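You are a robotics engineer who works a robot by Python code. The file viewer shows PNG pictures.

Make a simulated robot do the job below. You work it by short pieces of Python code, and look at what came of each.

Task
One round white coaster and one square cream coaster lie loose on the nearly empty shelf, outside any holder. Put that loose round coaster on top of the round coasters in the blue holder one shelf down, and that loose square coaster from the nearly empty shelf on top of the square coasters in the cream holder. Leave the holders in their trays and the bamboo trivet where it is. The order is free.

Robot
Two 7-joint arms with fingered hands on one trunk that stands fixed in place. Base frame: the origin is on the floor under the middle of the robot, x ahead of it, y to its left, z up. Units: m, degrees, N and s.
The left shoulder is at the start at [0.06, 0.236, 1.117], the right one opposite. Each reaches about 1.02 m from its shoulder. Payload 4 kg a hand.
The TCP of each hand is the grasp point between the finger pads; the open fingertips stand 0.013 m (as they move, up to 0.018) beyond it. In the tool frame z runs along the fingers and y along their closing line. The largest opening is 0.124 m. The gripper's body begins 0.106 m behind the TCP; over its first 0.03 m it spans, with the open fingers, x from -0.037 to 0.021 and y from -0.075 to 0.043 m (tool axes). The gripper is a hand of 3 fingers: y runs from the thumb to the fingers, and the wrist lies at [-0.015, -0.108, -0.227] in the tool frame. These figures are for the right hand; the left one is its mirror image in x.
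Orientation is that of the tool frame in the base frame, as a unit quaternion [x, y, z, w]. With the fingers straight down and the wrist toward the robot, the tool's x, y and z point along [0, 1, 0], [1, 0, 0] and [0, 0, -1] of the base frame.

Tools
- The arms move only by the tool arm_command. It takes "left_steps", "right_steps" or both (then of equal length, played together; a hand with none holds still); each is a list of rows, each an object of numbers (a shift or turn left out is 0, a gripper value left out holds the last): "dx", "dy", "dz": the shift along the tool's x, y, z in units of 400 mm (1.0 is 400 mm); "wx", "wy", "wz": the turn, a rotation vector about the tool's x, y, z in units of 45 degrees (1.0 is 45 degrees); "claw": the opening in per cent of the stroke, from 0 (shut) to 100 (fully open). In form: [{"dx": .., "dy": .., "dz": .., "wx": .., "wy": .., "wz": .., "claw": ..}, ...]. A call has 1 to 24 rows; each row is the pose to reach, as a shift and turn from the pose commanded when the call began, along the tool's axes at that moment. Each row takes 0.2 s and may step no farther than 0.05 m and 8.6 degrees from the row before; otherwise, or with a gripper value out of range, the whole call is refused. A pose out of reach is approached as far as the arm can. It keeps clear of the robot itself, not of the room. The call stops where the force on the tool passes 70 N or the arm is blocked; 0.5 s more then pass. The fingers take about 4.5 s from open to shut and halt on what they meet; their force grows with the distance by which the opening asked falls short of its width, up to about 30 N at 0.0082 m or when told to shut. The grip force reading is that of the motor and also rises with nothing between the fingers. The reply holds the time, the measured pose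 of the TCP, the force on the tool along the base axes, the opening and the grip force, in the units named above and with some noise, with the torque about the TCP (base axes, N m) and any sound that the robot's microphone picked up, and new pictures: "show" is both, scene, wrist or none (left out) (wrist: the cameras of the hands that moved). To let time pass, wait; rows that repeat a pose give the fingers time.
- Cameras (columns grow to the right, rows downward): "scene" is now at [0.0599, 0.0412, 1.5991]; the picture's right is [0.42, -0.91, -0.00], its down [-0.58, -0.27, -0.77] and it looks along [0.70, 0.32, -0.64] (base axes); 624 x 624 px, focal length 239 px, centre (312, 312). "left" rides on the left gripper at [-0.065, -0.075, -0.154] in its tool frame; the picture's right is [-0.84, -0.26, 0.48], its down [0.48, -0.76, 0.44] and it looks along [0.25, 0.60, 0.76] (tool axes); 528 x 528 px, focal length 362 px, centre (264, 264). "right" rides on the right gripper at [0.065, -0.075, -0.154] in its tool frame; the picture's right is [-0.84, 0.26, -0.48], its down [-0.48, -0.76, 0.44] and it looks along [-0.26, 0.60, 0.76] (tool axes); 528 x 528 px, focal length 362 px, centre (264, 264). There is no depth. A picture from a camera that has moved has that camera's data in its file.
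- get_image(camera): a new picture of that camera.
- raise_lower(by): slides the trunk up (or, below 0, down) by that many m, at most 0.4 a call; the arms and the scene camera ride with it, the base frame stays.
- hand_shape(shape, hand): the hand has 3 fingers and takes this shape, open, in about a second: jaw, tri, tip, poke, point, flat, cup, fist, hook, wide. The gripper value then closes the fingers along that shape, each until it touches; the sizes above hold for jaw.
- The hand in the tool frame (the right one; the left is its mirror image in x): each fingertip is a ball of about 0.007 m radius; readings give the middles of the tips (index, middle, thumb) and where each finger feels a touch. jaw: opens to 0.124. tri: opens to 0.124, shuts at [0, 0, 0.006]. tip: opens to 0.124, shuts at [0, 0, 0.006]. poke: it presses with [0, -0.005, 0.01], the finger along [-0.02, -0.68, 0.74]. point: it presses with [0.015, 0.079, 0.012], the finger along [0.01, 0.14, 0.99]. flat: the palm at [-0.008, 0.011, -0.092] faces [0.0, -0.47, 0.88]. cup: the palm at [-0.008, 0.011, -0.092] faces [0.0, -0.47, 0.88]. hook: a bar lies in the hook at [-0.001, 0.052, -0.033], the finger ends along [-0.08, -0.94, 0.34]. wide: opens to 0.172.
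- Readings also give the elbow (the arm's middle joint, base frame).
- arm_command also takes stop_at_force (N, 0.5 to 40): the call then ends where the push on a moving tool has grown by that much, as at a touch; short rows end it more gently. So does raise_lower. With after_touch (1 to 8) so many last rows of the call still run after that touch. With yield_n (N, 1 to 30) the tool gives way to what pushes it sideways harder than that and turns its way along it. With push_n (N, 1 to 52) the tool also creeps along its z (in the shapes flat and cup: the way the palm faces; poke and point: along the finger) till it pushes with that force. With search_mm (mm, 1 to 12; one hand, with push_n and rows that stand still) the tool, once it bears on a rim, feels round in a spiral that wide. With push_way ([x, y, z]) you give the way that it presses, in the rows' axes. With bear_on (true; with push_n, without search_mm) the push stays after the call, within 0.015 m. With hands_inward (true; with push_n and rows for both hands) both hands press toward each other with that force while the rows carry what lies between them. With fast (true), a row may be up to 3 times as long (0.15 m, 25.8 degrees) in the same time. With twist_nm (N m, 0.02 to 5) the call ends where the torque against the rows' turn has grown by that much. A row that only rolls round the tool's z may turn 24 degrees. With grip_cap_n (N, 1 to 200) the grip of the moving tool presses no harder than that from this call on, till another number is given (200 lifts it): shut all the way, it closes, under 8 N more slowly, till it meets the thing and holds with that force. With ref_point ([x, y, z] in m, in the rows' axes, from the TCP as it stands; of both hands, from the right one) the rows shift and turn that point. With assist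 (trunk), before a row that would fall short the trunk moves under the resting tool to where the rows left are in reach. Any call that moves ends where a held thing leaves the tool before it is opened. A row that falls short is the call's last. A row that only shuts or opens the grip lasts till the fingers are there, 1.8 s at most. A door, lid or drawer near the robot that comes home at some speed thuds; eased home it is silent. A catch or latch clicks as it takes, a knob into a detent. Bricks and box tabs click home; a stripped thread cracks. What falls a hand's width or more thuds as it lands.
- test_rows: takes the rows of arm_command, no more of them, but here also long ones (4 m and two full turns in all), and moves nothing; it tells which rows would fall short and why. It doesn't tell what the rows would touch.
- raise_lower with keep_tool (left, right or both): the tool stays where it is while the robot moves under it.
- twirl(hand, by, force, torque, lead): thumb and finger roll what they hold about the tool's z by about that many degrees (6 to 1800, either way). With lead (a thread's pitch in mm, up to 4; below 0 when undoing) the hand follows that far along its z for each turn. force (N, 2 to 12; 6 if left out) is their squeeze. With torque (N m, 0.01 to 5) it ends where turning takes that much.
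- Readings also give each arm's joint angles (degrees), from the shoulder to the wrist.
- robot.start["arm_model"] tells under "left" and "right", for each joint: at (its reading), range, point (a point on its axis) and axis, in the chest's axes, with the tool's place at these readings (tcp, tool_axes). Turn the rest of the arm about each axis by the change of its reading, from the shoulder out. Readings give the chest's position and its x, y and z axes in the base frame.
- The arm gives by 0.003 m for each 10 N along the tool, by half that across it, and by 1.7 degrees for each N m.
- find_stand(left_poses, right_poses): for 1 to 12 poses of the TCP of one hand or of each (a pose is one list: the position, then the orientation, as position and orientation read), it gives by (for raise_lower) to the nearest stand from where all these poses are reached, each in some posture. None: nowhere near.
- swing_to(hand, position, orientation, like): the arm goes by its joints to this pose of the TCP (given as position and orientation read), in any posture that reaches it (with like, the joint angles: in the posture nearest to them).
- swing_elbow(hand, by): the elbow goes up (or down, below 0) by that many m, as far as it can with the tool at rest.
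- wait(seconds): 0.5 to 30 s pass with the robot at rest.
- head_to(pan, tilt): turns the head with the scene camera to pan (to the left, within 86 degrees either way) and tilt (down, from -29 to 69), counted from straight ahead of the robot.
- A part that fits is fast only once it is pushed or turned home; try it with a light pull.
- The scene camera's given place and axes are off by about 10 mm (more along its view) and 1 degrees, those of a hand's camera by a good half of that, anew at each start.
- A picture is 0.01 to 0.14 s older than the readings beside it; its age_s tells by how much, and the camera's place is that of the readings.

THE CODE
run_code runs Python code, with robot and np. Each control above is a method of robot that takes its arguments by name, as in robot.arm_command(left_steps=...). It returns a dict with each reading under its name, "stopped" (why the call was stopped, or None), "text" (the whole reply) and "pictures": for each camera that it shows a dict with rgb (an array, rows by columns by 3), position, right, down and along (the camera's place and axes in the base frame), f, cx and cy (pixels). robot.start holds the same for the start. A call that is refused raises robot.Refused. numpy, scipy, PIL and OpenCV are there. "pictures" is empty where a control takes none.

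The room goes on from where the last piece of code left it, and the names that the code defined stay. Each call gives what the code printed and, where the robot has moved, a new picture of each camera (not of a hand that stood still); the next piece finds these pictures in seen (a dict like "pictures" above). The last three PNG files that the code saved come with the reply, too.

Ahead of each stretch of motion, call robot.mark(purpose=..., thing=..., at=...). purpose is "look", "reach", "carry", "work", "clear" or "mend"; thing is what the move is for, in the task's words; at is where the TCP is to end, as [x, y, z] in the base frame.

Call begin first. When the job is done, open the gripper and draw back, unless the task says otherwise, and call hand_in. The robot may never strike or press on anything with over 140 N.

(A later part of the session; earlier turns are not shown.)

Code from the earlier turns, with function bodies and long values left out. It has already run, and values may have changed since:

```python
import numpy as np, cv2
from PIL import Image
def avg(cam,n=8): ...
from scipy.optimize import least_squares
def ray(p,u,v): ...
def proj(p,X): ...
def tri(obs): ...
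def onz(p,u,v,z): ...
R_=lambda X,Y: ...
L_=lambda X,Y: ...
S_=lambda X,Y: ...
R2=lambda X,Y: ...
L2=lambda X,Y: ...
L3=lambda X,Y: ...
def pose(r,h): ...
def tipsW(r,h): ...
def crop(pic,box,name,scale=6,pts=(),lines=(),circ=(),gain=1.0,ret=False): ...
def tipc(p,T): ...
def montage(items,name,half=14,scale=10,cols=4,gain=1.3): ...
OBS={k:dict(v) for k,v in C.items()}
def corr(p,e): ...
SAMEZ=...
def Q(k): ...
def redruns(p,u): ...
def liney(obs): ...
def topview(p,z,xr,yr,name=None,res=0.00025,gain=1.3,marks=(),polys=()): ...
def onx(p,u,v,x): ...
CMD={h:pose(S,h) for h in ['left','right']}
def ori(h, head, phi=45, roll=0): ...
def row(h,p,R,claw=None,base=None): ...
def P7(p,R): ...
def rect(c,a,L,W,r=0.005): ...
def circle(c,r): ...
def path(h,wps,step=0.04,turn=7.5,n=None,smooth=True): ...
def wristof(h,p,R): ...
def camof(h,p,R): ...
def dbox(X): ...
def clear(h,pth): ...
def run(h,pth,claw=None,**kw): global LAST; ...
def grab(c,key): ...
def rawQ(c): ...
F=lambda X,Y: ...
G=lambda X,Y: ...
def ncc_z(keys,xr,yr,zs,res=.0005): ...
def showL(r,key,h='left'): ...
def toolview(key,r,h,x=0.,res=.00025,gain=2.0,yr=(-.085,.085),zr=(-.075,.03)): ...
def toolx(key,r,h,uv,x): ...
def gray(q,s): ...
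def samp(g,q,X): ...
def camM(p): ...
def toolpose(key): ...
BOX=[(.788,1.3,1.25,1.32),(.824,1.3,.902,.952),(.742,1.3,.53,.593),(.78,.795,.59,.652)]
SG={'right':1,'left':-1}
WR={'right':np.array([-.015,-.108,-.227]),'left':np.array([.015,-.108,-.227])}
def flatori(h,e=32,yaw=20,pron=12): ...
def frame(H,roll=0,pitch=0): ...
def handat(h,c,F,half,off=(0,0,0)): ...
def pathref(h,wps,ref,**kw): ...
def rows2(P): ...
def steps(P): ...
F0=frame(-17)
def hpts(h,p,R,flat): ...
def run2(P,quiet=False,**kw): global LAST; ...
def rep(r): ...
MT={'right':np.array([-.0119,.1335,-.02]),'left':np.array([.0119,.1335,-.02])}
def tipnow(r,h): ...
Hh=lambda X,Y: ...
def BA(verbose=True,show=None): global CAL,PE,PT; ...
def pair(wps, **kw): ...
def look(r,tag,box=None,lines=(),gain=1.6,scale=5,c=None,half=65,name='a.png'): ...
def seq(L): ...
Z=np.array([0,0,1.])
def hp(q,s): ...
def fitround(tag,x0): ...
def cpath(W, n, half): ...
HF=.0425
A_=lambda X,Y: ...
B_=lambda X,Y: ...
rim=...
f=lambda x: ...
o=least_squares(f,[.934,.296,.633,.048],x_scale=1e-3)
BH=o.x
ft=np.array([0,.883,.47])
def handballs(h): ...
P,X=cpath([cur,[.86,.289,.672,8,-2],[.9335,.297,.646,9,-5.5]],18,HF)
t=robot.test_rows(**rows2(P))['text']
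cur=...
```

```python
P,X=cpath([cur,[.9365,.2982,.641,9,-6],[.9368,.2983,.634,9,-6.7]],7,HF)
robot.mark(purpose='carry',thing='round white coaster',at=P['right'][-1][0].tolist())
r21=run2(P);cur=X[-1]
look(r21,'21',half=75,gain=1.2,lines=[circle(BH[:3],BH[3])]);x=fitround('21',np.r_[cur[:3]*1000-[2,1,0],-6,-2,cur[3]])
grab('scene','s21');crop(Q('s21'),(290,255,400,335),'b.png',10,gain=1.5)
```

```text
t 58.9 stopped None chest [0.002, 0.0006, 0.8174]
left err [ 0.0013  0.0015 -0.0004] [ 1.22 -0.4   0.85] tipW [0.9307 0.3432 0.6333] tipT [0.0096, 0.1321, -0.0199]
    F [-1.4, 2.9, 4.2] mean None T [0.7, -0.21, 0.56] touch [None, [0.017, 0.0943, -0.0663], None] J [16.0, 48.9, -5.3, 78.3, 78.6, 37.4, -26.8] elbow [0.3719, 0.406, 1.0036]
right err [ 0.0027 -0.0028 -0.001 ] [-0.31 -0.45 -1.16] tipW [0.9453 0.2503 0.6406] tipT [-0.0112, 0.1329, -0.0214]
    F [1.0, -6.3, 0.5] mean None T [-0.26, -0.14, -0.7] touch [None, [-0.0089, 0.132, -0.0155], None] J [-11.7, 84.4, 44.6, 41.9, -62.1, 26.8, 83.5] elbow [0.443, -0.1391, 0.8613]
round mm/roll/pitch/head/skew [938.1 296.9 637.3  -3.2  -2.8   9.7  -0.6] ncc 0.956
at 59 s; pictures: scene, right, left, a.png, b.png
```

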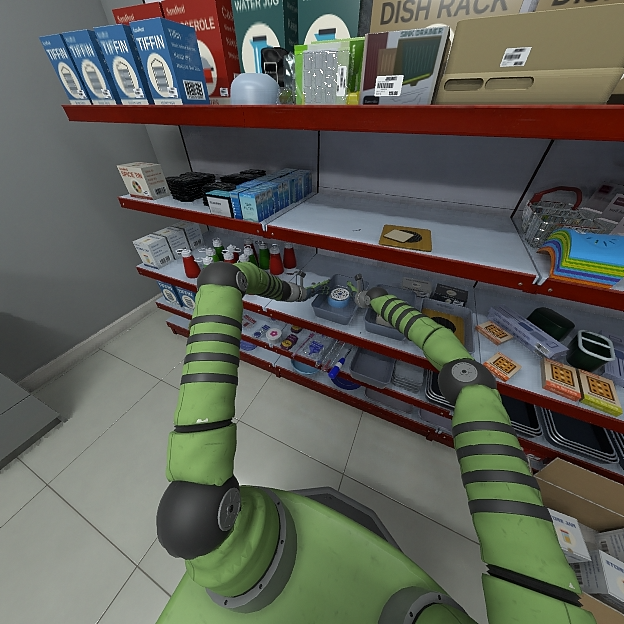

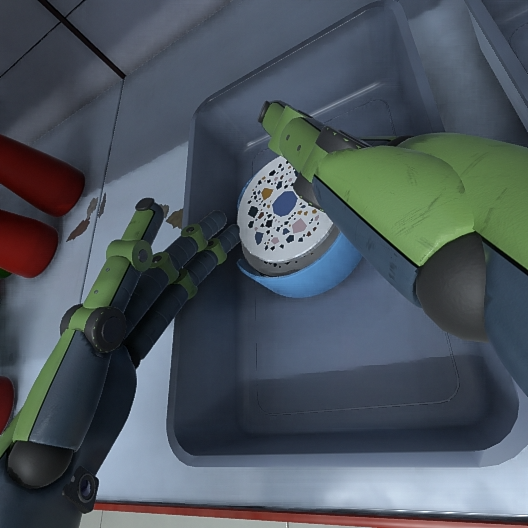

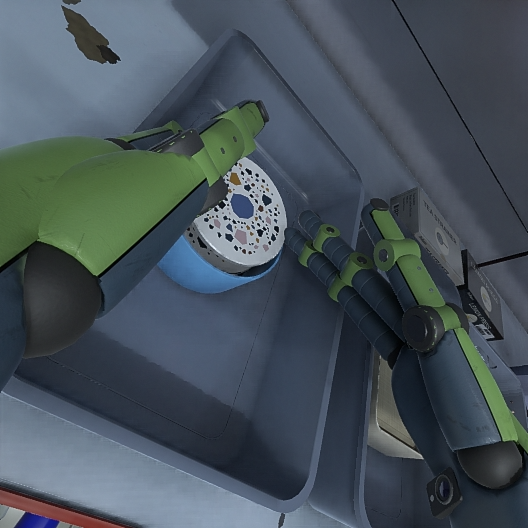

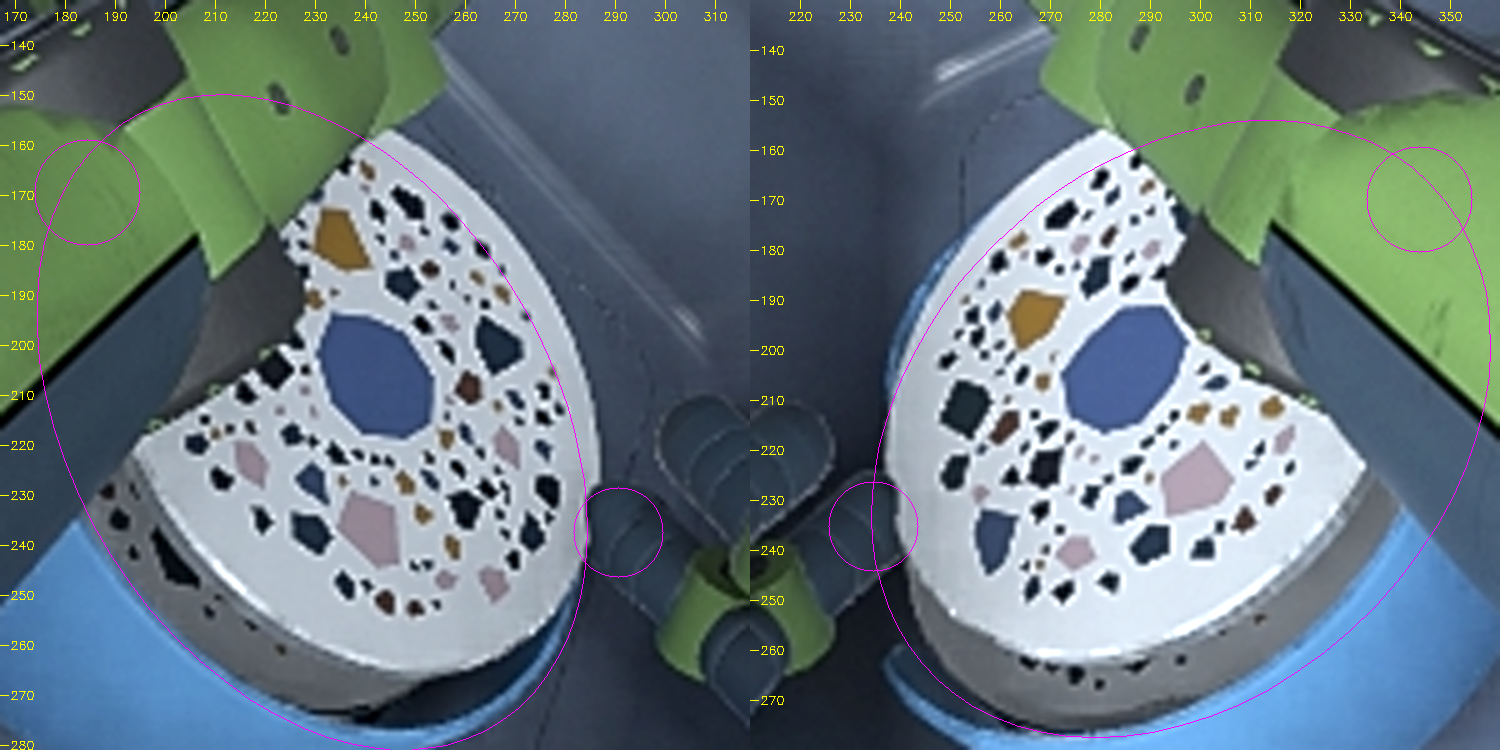

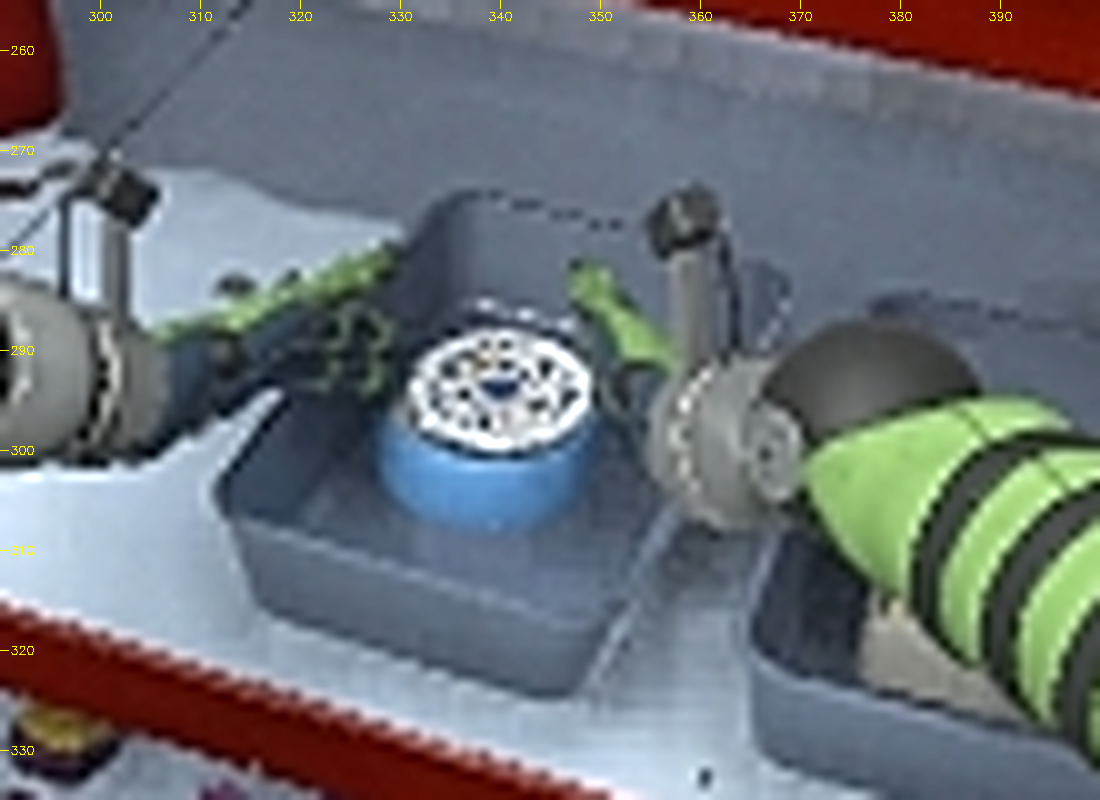

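```python
Image.fromarray(np.vstack([np.hstack([topview(Q(k),.6315,(.87,1.0),(.23,.37),res=.00028,gain=1.4,polys=[circle(c,.0497)]) for k in ks]) for ks,c in ((['l20','r20','s20'],(.9355,.2958,0)),(['l21','r21','s21'],(.9355,.3,0)))])).save('a.png')
p,R=pose(r21,'left');print(p+R.apply(r21['left_touch'][1]))
```

```text
[0.8835 0.374  0.6548]
at 59 s; pictures: a.png
```

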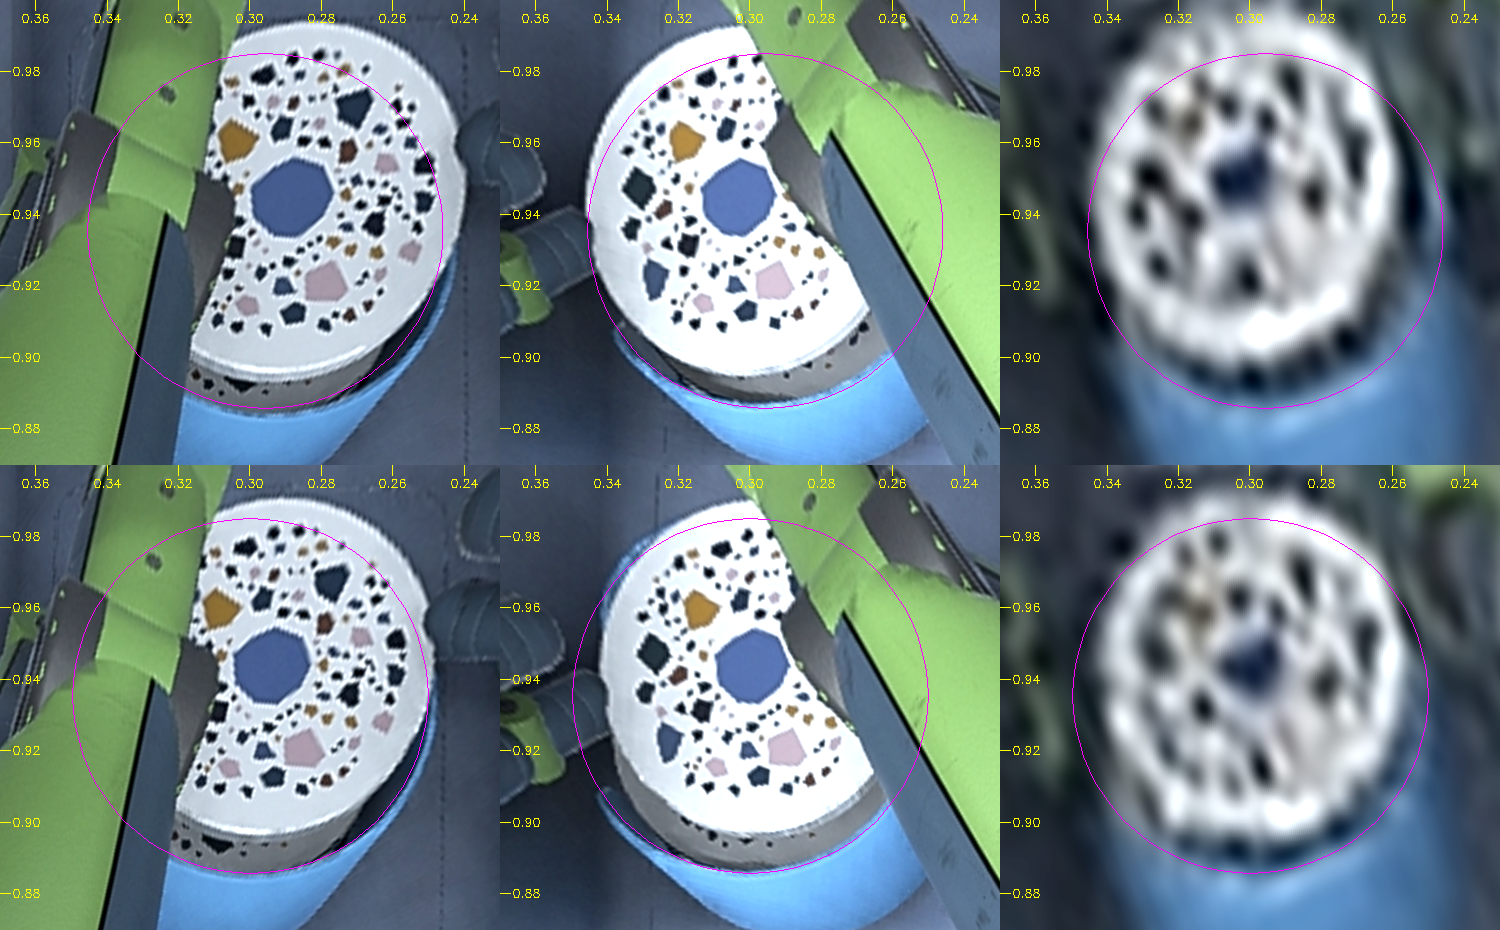

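```python
P,X=cpath([cur,[.9355,.2992,.6382,9,-1.5]],5,HF)
robot.mark(purpose='carry',thing='round white coaster',at=P['right'][-1][0].tolist())
r22=run2(P);cur=X[-1]
look(r22,'22',half=75,gain=1.2,name='b.png');x=fitround('22',np.r_[cur[:3]*1000-[1,1,0],-2,-2,cur[3]])
Image.fromarray(np.hstack([topview(Q(k),.6315,(.87,1.0),(.23,.37),res=.00025,gain=1.4,polys=[circle((x[0]/1000,x[1]/1000,0),.0497)]) for k in ['l22','r22']])).save('a.png')
```

```text
t 60.5 stopped None chest [0.0024, 0.0008, 0.8173]
left err [-0.0001  0.0021 -0.0044] [0.45 0.57 1.2 ] tipW [0.9252 0.3455 0.6329] tipT [0.012, 0.1318, -0.0203]
    F [-0.8, 4.3, 0.1] mean None T [0.18, 0.11, 0.53] touch [None, [0.01, 0.132, -0.015], None] J [13.2, 47.4, -7.7, 79.1, 75.2, 34.3, -24.1] elbow [0.3713, 0.3922, 1.0173]
right err [ 0.002  -0.002  -0.0002] [-0.67 -0.43 -1.21] tipW [0.943  0.2544 0.6417] tipT [-0.0101, 0.1322, -0.0185]
    F [1.5, -4.0, 1.3] mean None T [-0.2, -0.14, -0.5] touch [None, [-0.0098, 0.1309, -0.015], None] J [-9.0, 84.3, 46.7, 44.8, -60.5, 23.4, 82.9] elbow [0.4496, -0.1554, 0.8589]
round mm/roll/pitch/head/skew [934.9 298.6 636.7  -3.9  -2.5  10.4   1. ] ncc 0.961
at 60 s; pictures: scene, right, left, b.png, a.png
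```

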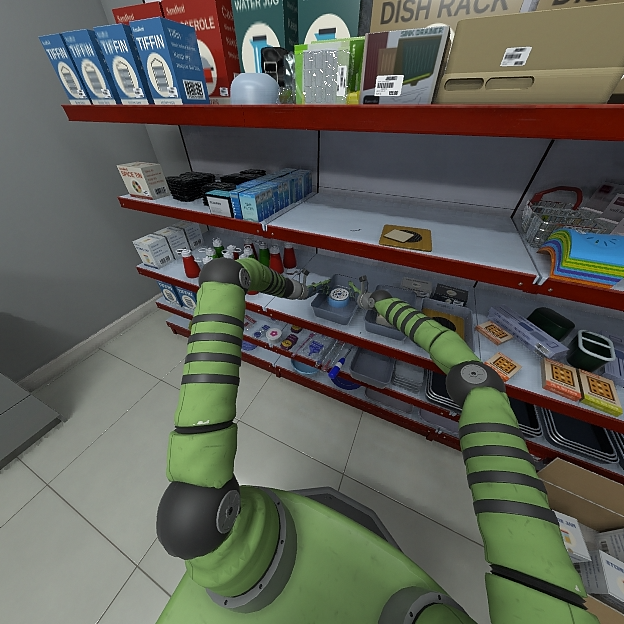

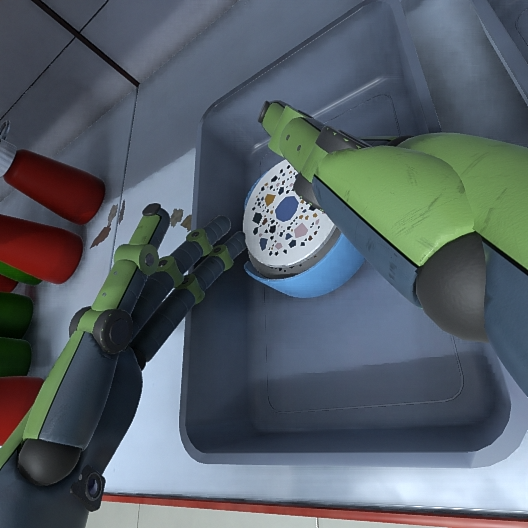

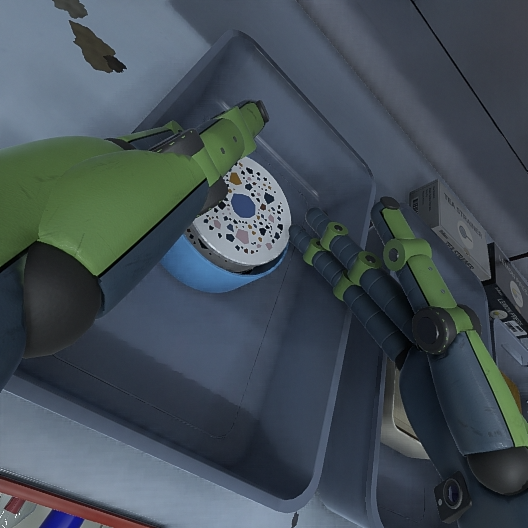

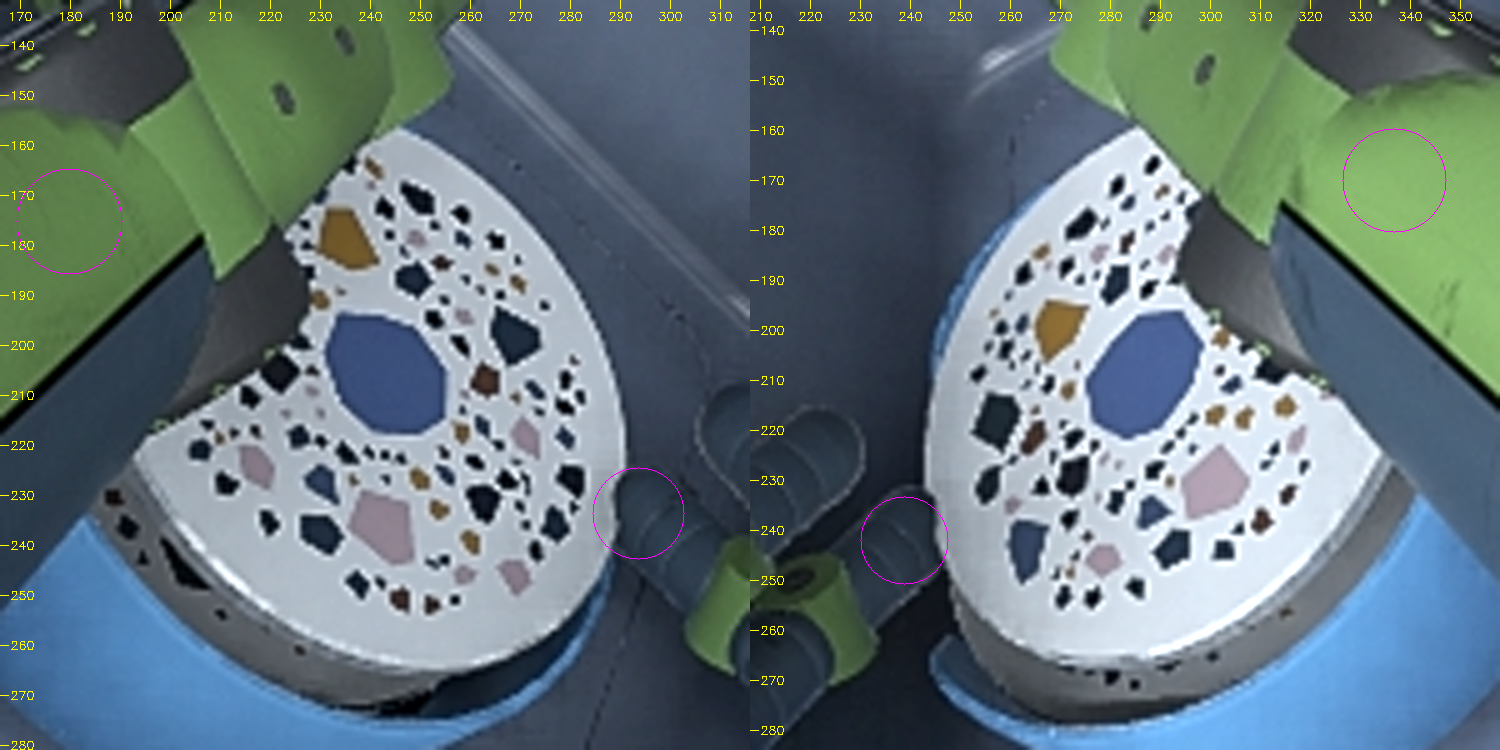

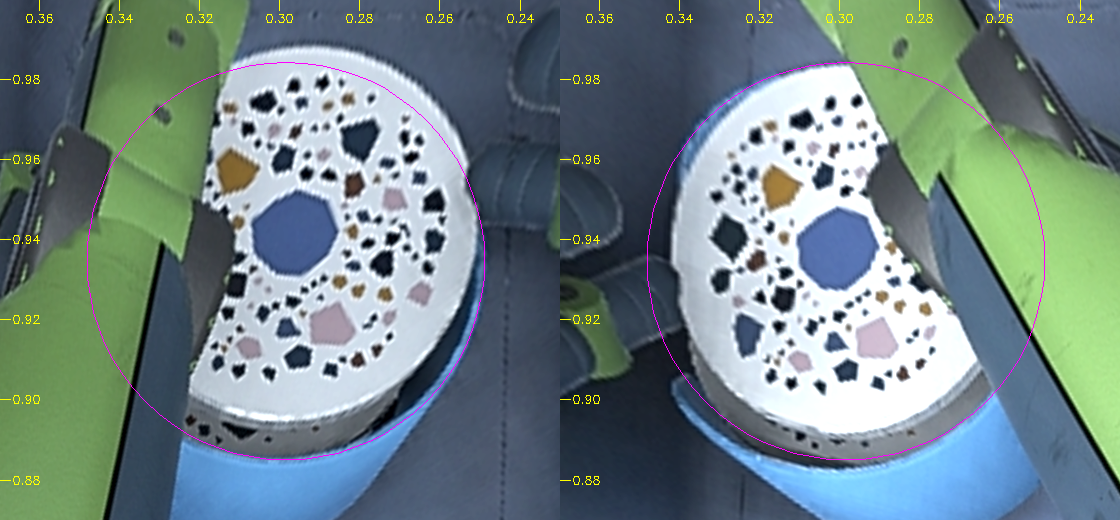

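```python
Fc=frame(cur[3],cur[4]);c=cur[:3]
LL=[(.044,0,0),(.046,.0005,0),(.048,.001,0),(.050,.002,0),(.051,.003,0),(.052,.006,0),(.053,.013,.002),(.054,.022,.008),(.055,.030,.018),(.055,.034,.026)]
LR=[(.044,0,0),(.046,0,0),(.0485,0,0),(.0515,0,0),(.054,.001,0),(.055,.004,0),(.055,.011,.002),(.055,.019,.008),(.055,.026,.018),(.055,.029,.026)]
P={h:[handat(h,c+dz*Z+Fc.apply([-du,0,0]),Fc,hf) for hf,dz,du in L] for h,L in [('left',LL),('right',LR)]}
for h in P: clear(h,P[h])
robot.mark(purpose='clear',thing='round white coaster',at=P['right'][-1][0].tolist())
r23=run2(P)
look(r23,'23',half=85,gain=1.3,scale=4,c=np.array([.935,.2985,.625]));x=fitround('23',np.r_[935,298.5,625.5,0,0,10])
grab('scene','s23');crop(Q('s23'),(290,255,400,335),'b.png',10,gain=1.5)
```

```text
n 10 wrist 0.137 cam 0.064 tips 0.054
n 10 wrist 0.084 cam 0.038 tips 0.054
t 63.4 stopped None chest [0.0023, 0.0008, 0.8176]
left err [-0.0007 -0.0011 -0.0036] [0.02 0.23 0.05] tipW [0.8994 0.3468 0.6671] tipT [0.0116, 0.132, -0.0188]
    F [-0.3, -0.7, 1.0] mean None T [-0.01, 0.05, 0.02] touch None J [13.2, 41.6, -7.8, 84.6, 73.9, 35.8, -24.0] elbow [0.3447, 0.3975, 1.0494]
right err [-0.0015 -0.0006 -0.0012] [-0.27  0.06  0.04] tipW [0.9158 0.2405 0.6686] tipT [-0.0112, 0.1321, -0.0201]
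    F [-0.2, -0.5, 0.6] mean None T [0.0, 0.02, -0.01] touch None J [-6.1, 76.8, 44.1, 57.1, -63.4, 20.7, 91.4] elbow [0.4502, -0.1938, 0.903]
round mm/roll/pitch/head/skew [932.8 297.7 628.    0.1   0.1   8.5  -0.6] ncc 0.849
at 63 s; pictures: scene, right, left, a.png, b.png
```

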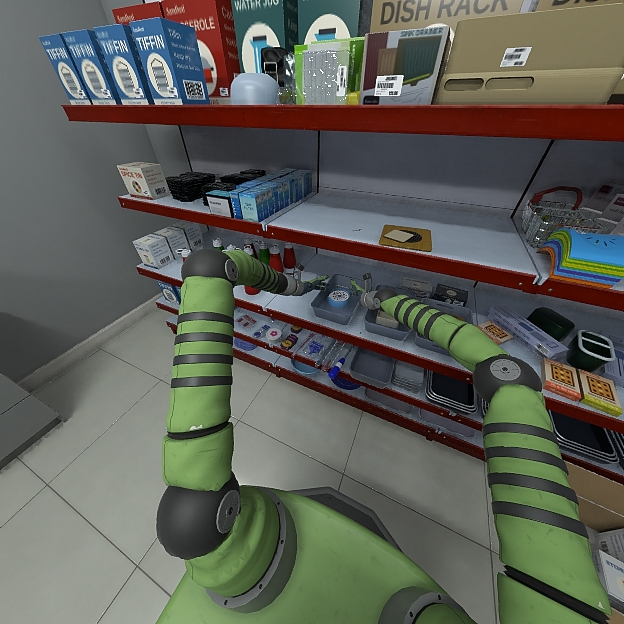

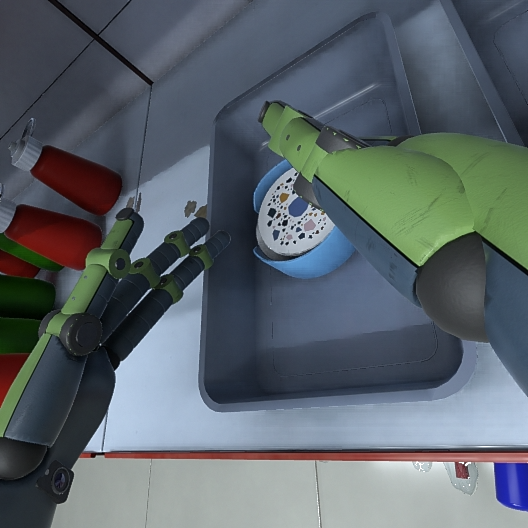

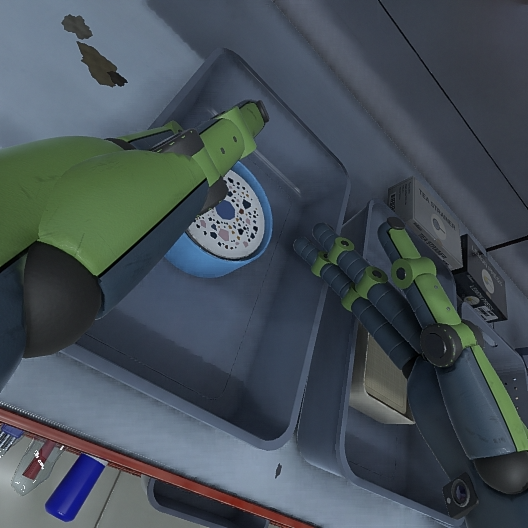

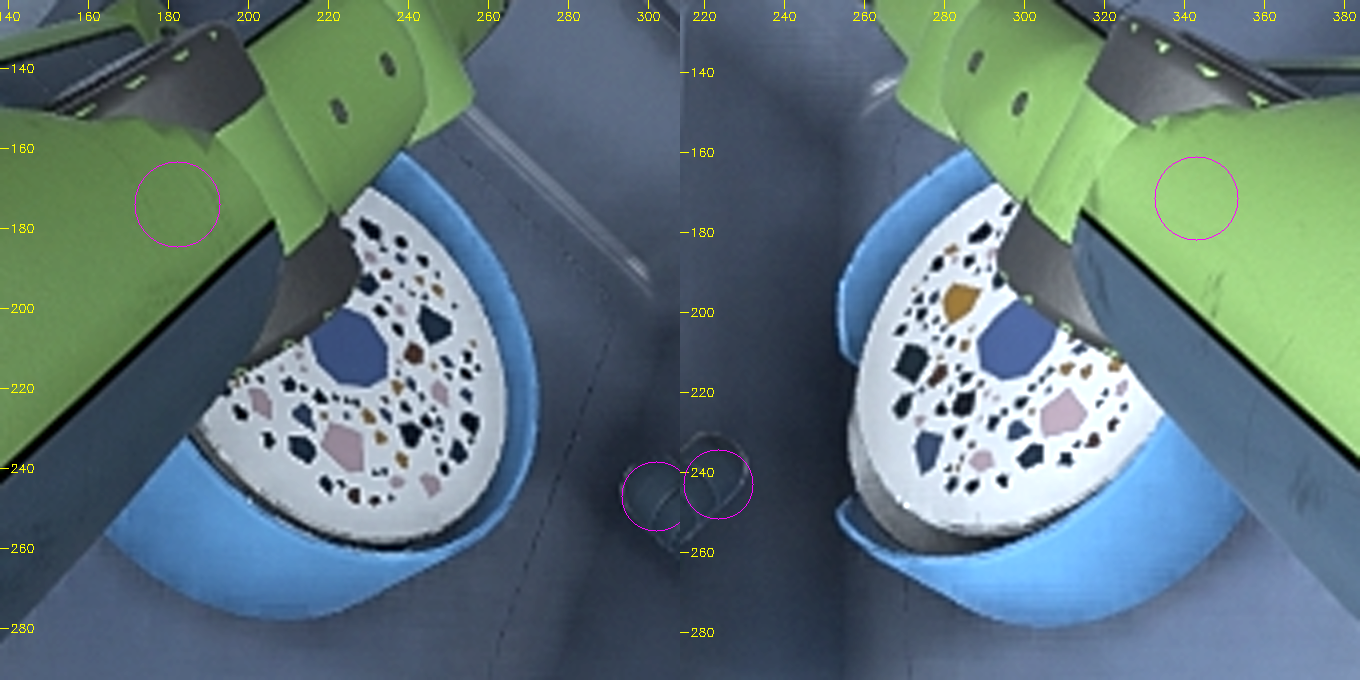

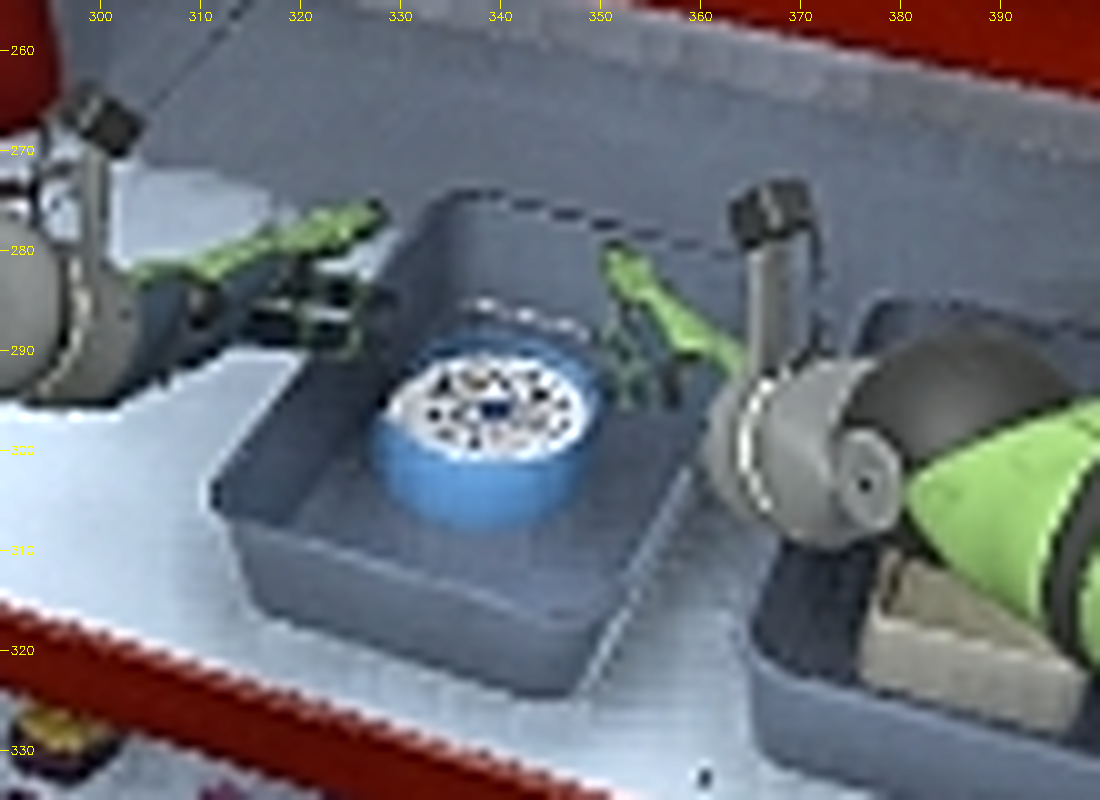

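```python
flatori.__defaults__=(34,9,16)
cw=np.array([.775,.135,.695])
P=pair([(np.array([.85,.24,.688]),frame(0),.058),(cw,F0,.058)],step=.025,turn=5)
steps(P)
for h in P: clear(h,P[h])
for h in SG:
    p,R=handat(h,[0,0,0],frame(0),.045);print(h,'thumb',p+R.apply([.048*SG[h],.0805,-.054]),'cam',camof(h,p,R),'wrist',wristof(h,p,R),'finger back',p+R.apply([-.017*SG[h],.0943,-.0663]))
t=robot.test_rows(**rows2(P))['text'];print(t[:22])
if t.startswith('every'):
    robot.mark(purpose='reach',thing='square cream coaster',at=P['right'][-1][0].tolist())
    r24=run2(P)
    for h in ['left','right','scene']: grab(h,h[0]+'24')
    Image.fromarray(np.hstack([crop(Q(k),(0,0,528,528),None,1.4,gain=1.3,ret=True) for k in ['l24','r24']])).save('a.png')
    if not r24['stopped'] and max(tipsW(r24,h)[:,0].max() for h in SG)<.80:
        robot.mark(purpose='reach',thing='square cream coaster',at=(P['right'][-1][0]+.3*Z).tolist())
        LAST=r25=robot.raise_lower(by=.3)
        dz=r25['chest position'][2]-r24['chest position'][2];print(r25['time'],r25['stopped'],dz)
        for h in SG: CMD[h]=(CMD[h][0]+dz*Z,CMD[h][1])
        rep(r25)
        for h in ['left','right']: grab(h,h[0]+'25')
        Image.fromarray(np.hstack([topview(Q(k),.961,(.86,1.0),(.03,.17),res=.00028,gain=1.3,polys=[rect((.925,.097,0),-17,.084,.078)]) for k in ['l25','r25','r17']])).save('b.png')
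```

```text
right max step 0.0181 3.6
left max step 0.0209 2.9
n 11 wrist 0.101 cam 0.05 tips 0.06
n 11 wrist 0.151 cam 0.077 tips 0.061
right thumb [-0.0206 -0.0365  0.084 ] cam [-0.1586 -0.0684  0.2041] wrist [-0.2348 -0.1504  0.187 ] finger back [-0.0418 -0.0749  0.0326]
left thumb [-0.0206  0.0365  0.084 ] cam [-0.1586  0.0684  0.2041] wrist [-0.2348  0.1504  0.187 ] finger back [-0.0418  0.0749  0.0326]
every row is in reach

t 66.1 stopped None chest [0.002, -0.0001, 0.8176]
left err [ 0.0011 -0.     -0.003 ] [-0.07  0.02 -0.05] tipW [0.7917 0.189  0.6922] tipT [0.0116, 0.132, -0.0188]
    F [-0.7, -0.6, -0.4] mean None T [0.0, 0.0, -0.04] touch None J [2.6, 31.8, -9.6, 100.0, 59.8, 40.5, -24.2] elbow [0.3028, 0.3606, 1.1093]
right err [ 0.     -0.0029 -0.0002] [-0.15  0.14  0.23] tipW [0.7576 0.0776 0.696 ] tipT [-0.0112, 0.1321, -0.0201]
    F [-0.2, -0.2, 0.4] mean None T [0.0, 0.0, 0.01] touch None J [-68.1, 55.4, -48.0, 105.8, -34.5, -12.6, 146.5] elbow [0.213, -0.0207, 1.1174]
70.3 None 0.29910000000000003
left err [ 0.0008 -0.0002 -0.0014] [-0.07  0.02 -0.05] tipW [0.7914 0.1888 0.9929] tipT [0.0116, 0.132, -0.0188]
    F [0.0, 0.2, 0.3] mean None T [0.01, -0.03, -0.03] touch None J [2.3, 31.9, -10.1, 100.2, 60.3, 40.6, -24.6] elbow [0.303, 0.3605, 1.4083]
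right err [-0.001  -0.0002 -0.0008] [-0.15  0.14  0.23] tipW [0.7566 0.0803 0.9945] tipT [-0.0112, 0.1321, -0.0201]
    F [0.1, 0.3, -1.3] mean None T [0.0, 0.0, -0.01] touch None J [-68.4, 55.7, -48.4, 106.0, -35.1, -13.0, 147.5] elbow [0.2132, -0.0133, 1.4117]
at 70 s; pictures: scene, right, left, a.png, b.png
```

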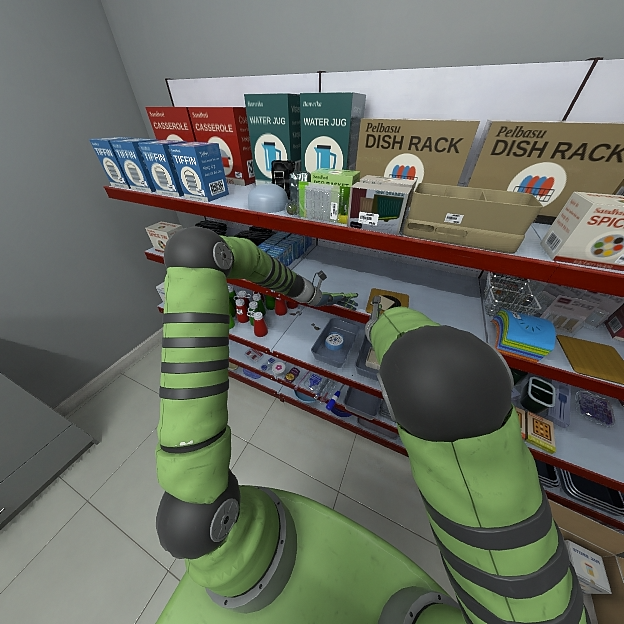

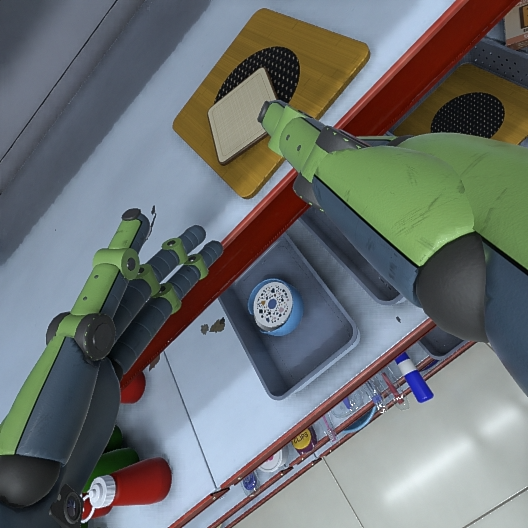

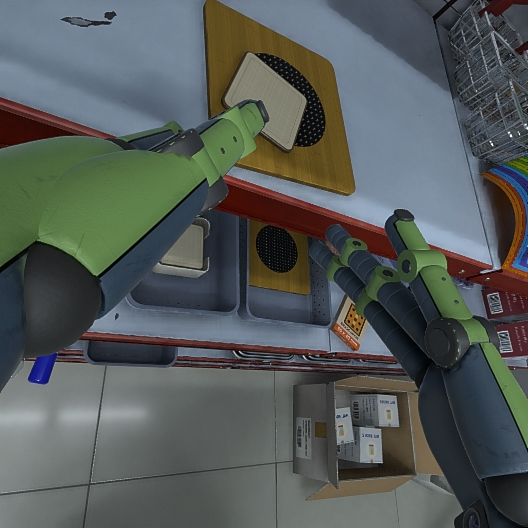

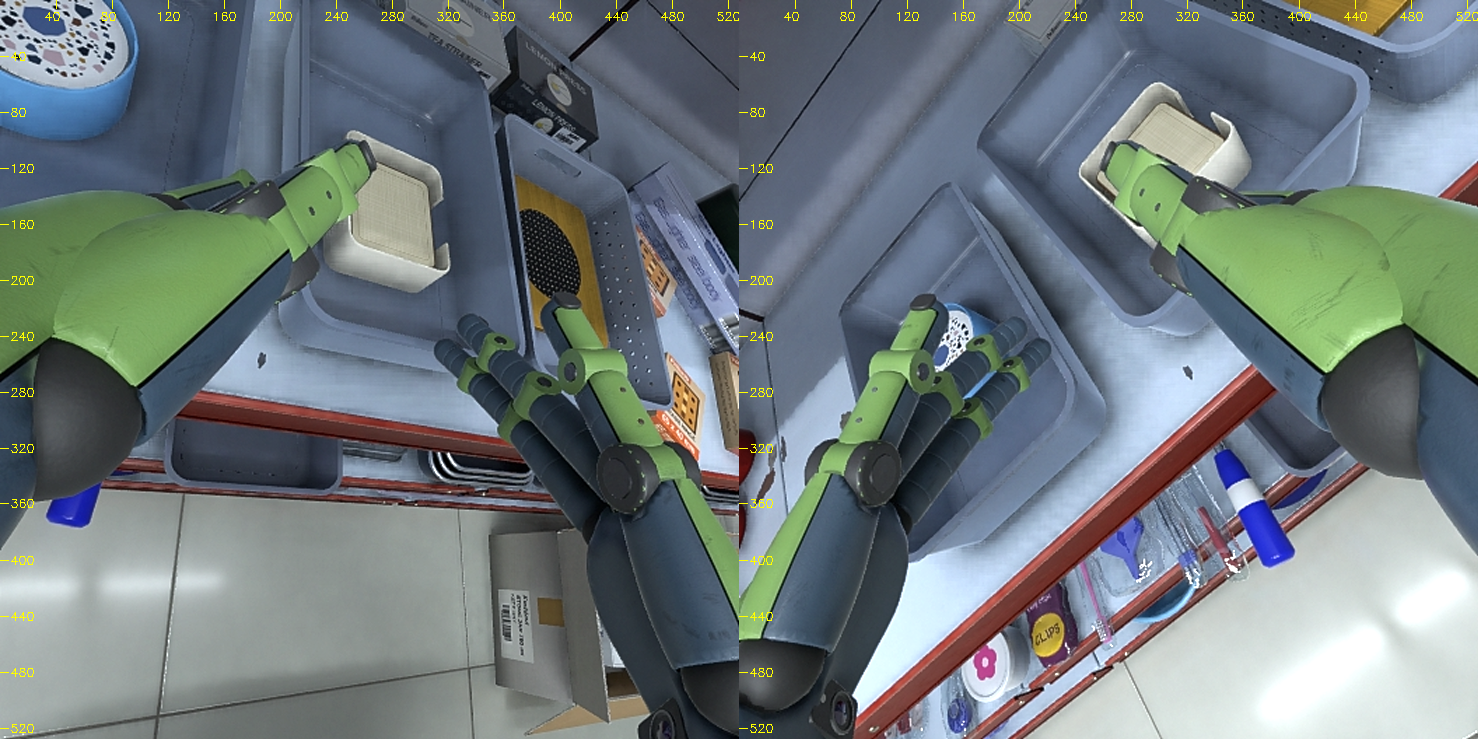

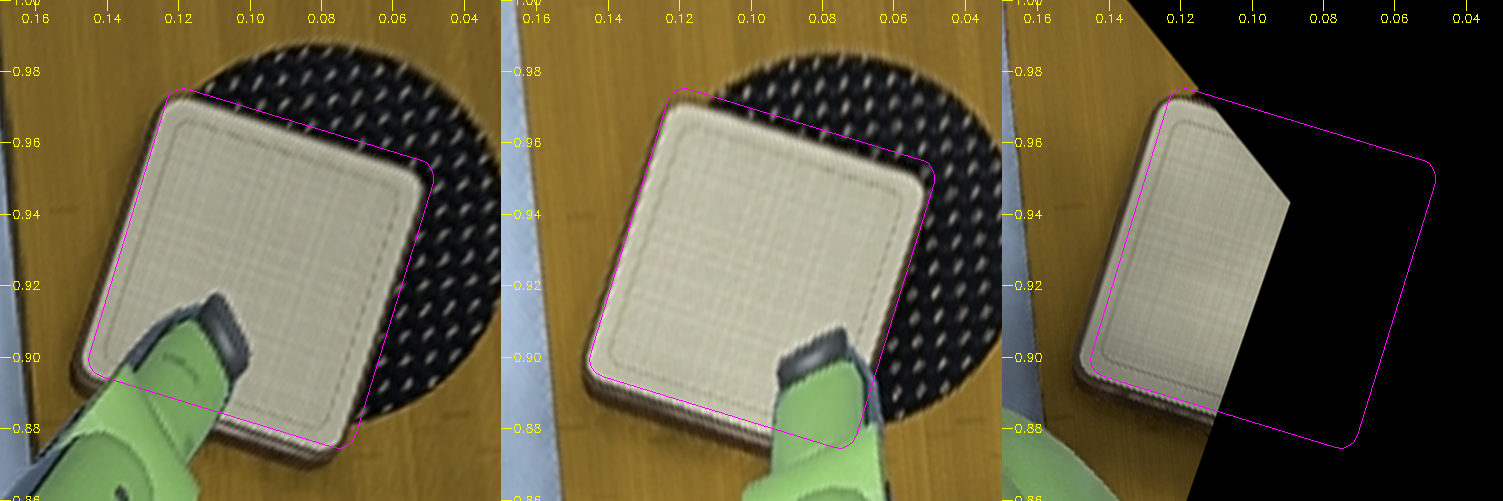

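```python
sqn=np.array([.924,.0995,.961]);cg=np.array([.924,.0995,.9665])
P=pair([(cg+F0.apply([-.03,0,.016]),F0,.056),(cg,F0,.053)],step=.022)
steps(P)
for h in P: clear(h,P[h])
t=robot.test_rows(**rows2(P))['text'];print(t[:22])
if t.startswith('every'):
    robot.mark(purpose='reach',thing='square cream coaster',at=P['right'][-1][0].tolist())
    r26=run2(P)
    look(r26,'26',lines=[rect(sqn,-17,.084,.078)],half=90,scale=4,gain=1.3)
    Image.fromarray(np.hstack([topview(Q(k),.961,(.85,1.0),(.02,.18),res=.00025,gain=1.3,polys=[rect(sqn,-17,.084,.078)]) for k in ['l26','r26']])).save('b.png')
```

```text
right max step 0.022 0.0
left max step 0.022 0.0
n 9 wrist 0.124 cam 0.057 tips 0.031
n 9 wrist 0.062 cam 0.037 tips 0.031
every row is in reach

t 72.7 stopped None chest [0.004, 0.0, 1.1176]
left err [ 0.001   0.0001 -0.003 ] [ 0.04  0.13 -0.04] tipW [0.939  0.1489 0.9636] tipT [0.0116, 0.132, -0.0188]
    F [-0.3, -0.3, -0.1] mean None T [-0.02, 0.02, 0.0] touch None J [-0.8, 53.8, -12.0, 65.4, 53.8, 47.1, -7.2] elbow [0.4032, 0.3116, 1.3078]
right err [-0.0009 -0.0009 -0.0002] [-0.15  0.06  0.36] tipW [0.9074 0.0491 0.9676] tipT [-0.0112, 0.1321, -0.0201]
    F [0.3, 0.2, 0.7] mean None T [-0.01, -0.03, -0.01] touch None J [-36.9, 58.6, -23.2, 79.4, -46.8, -0.9, 139.8] elbow [0.3559, -0.1042, 1.353]
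at 73 s; pictures: scene, right, left, a.png, b.png
```

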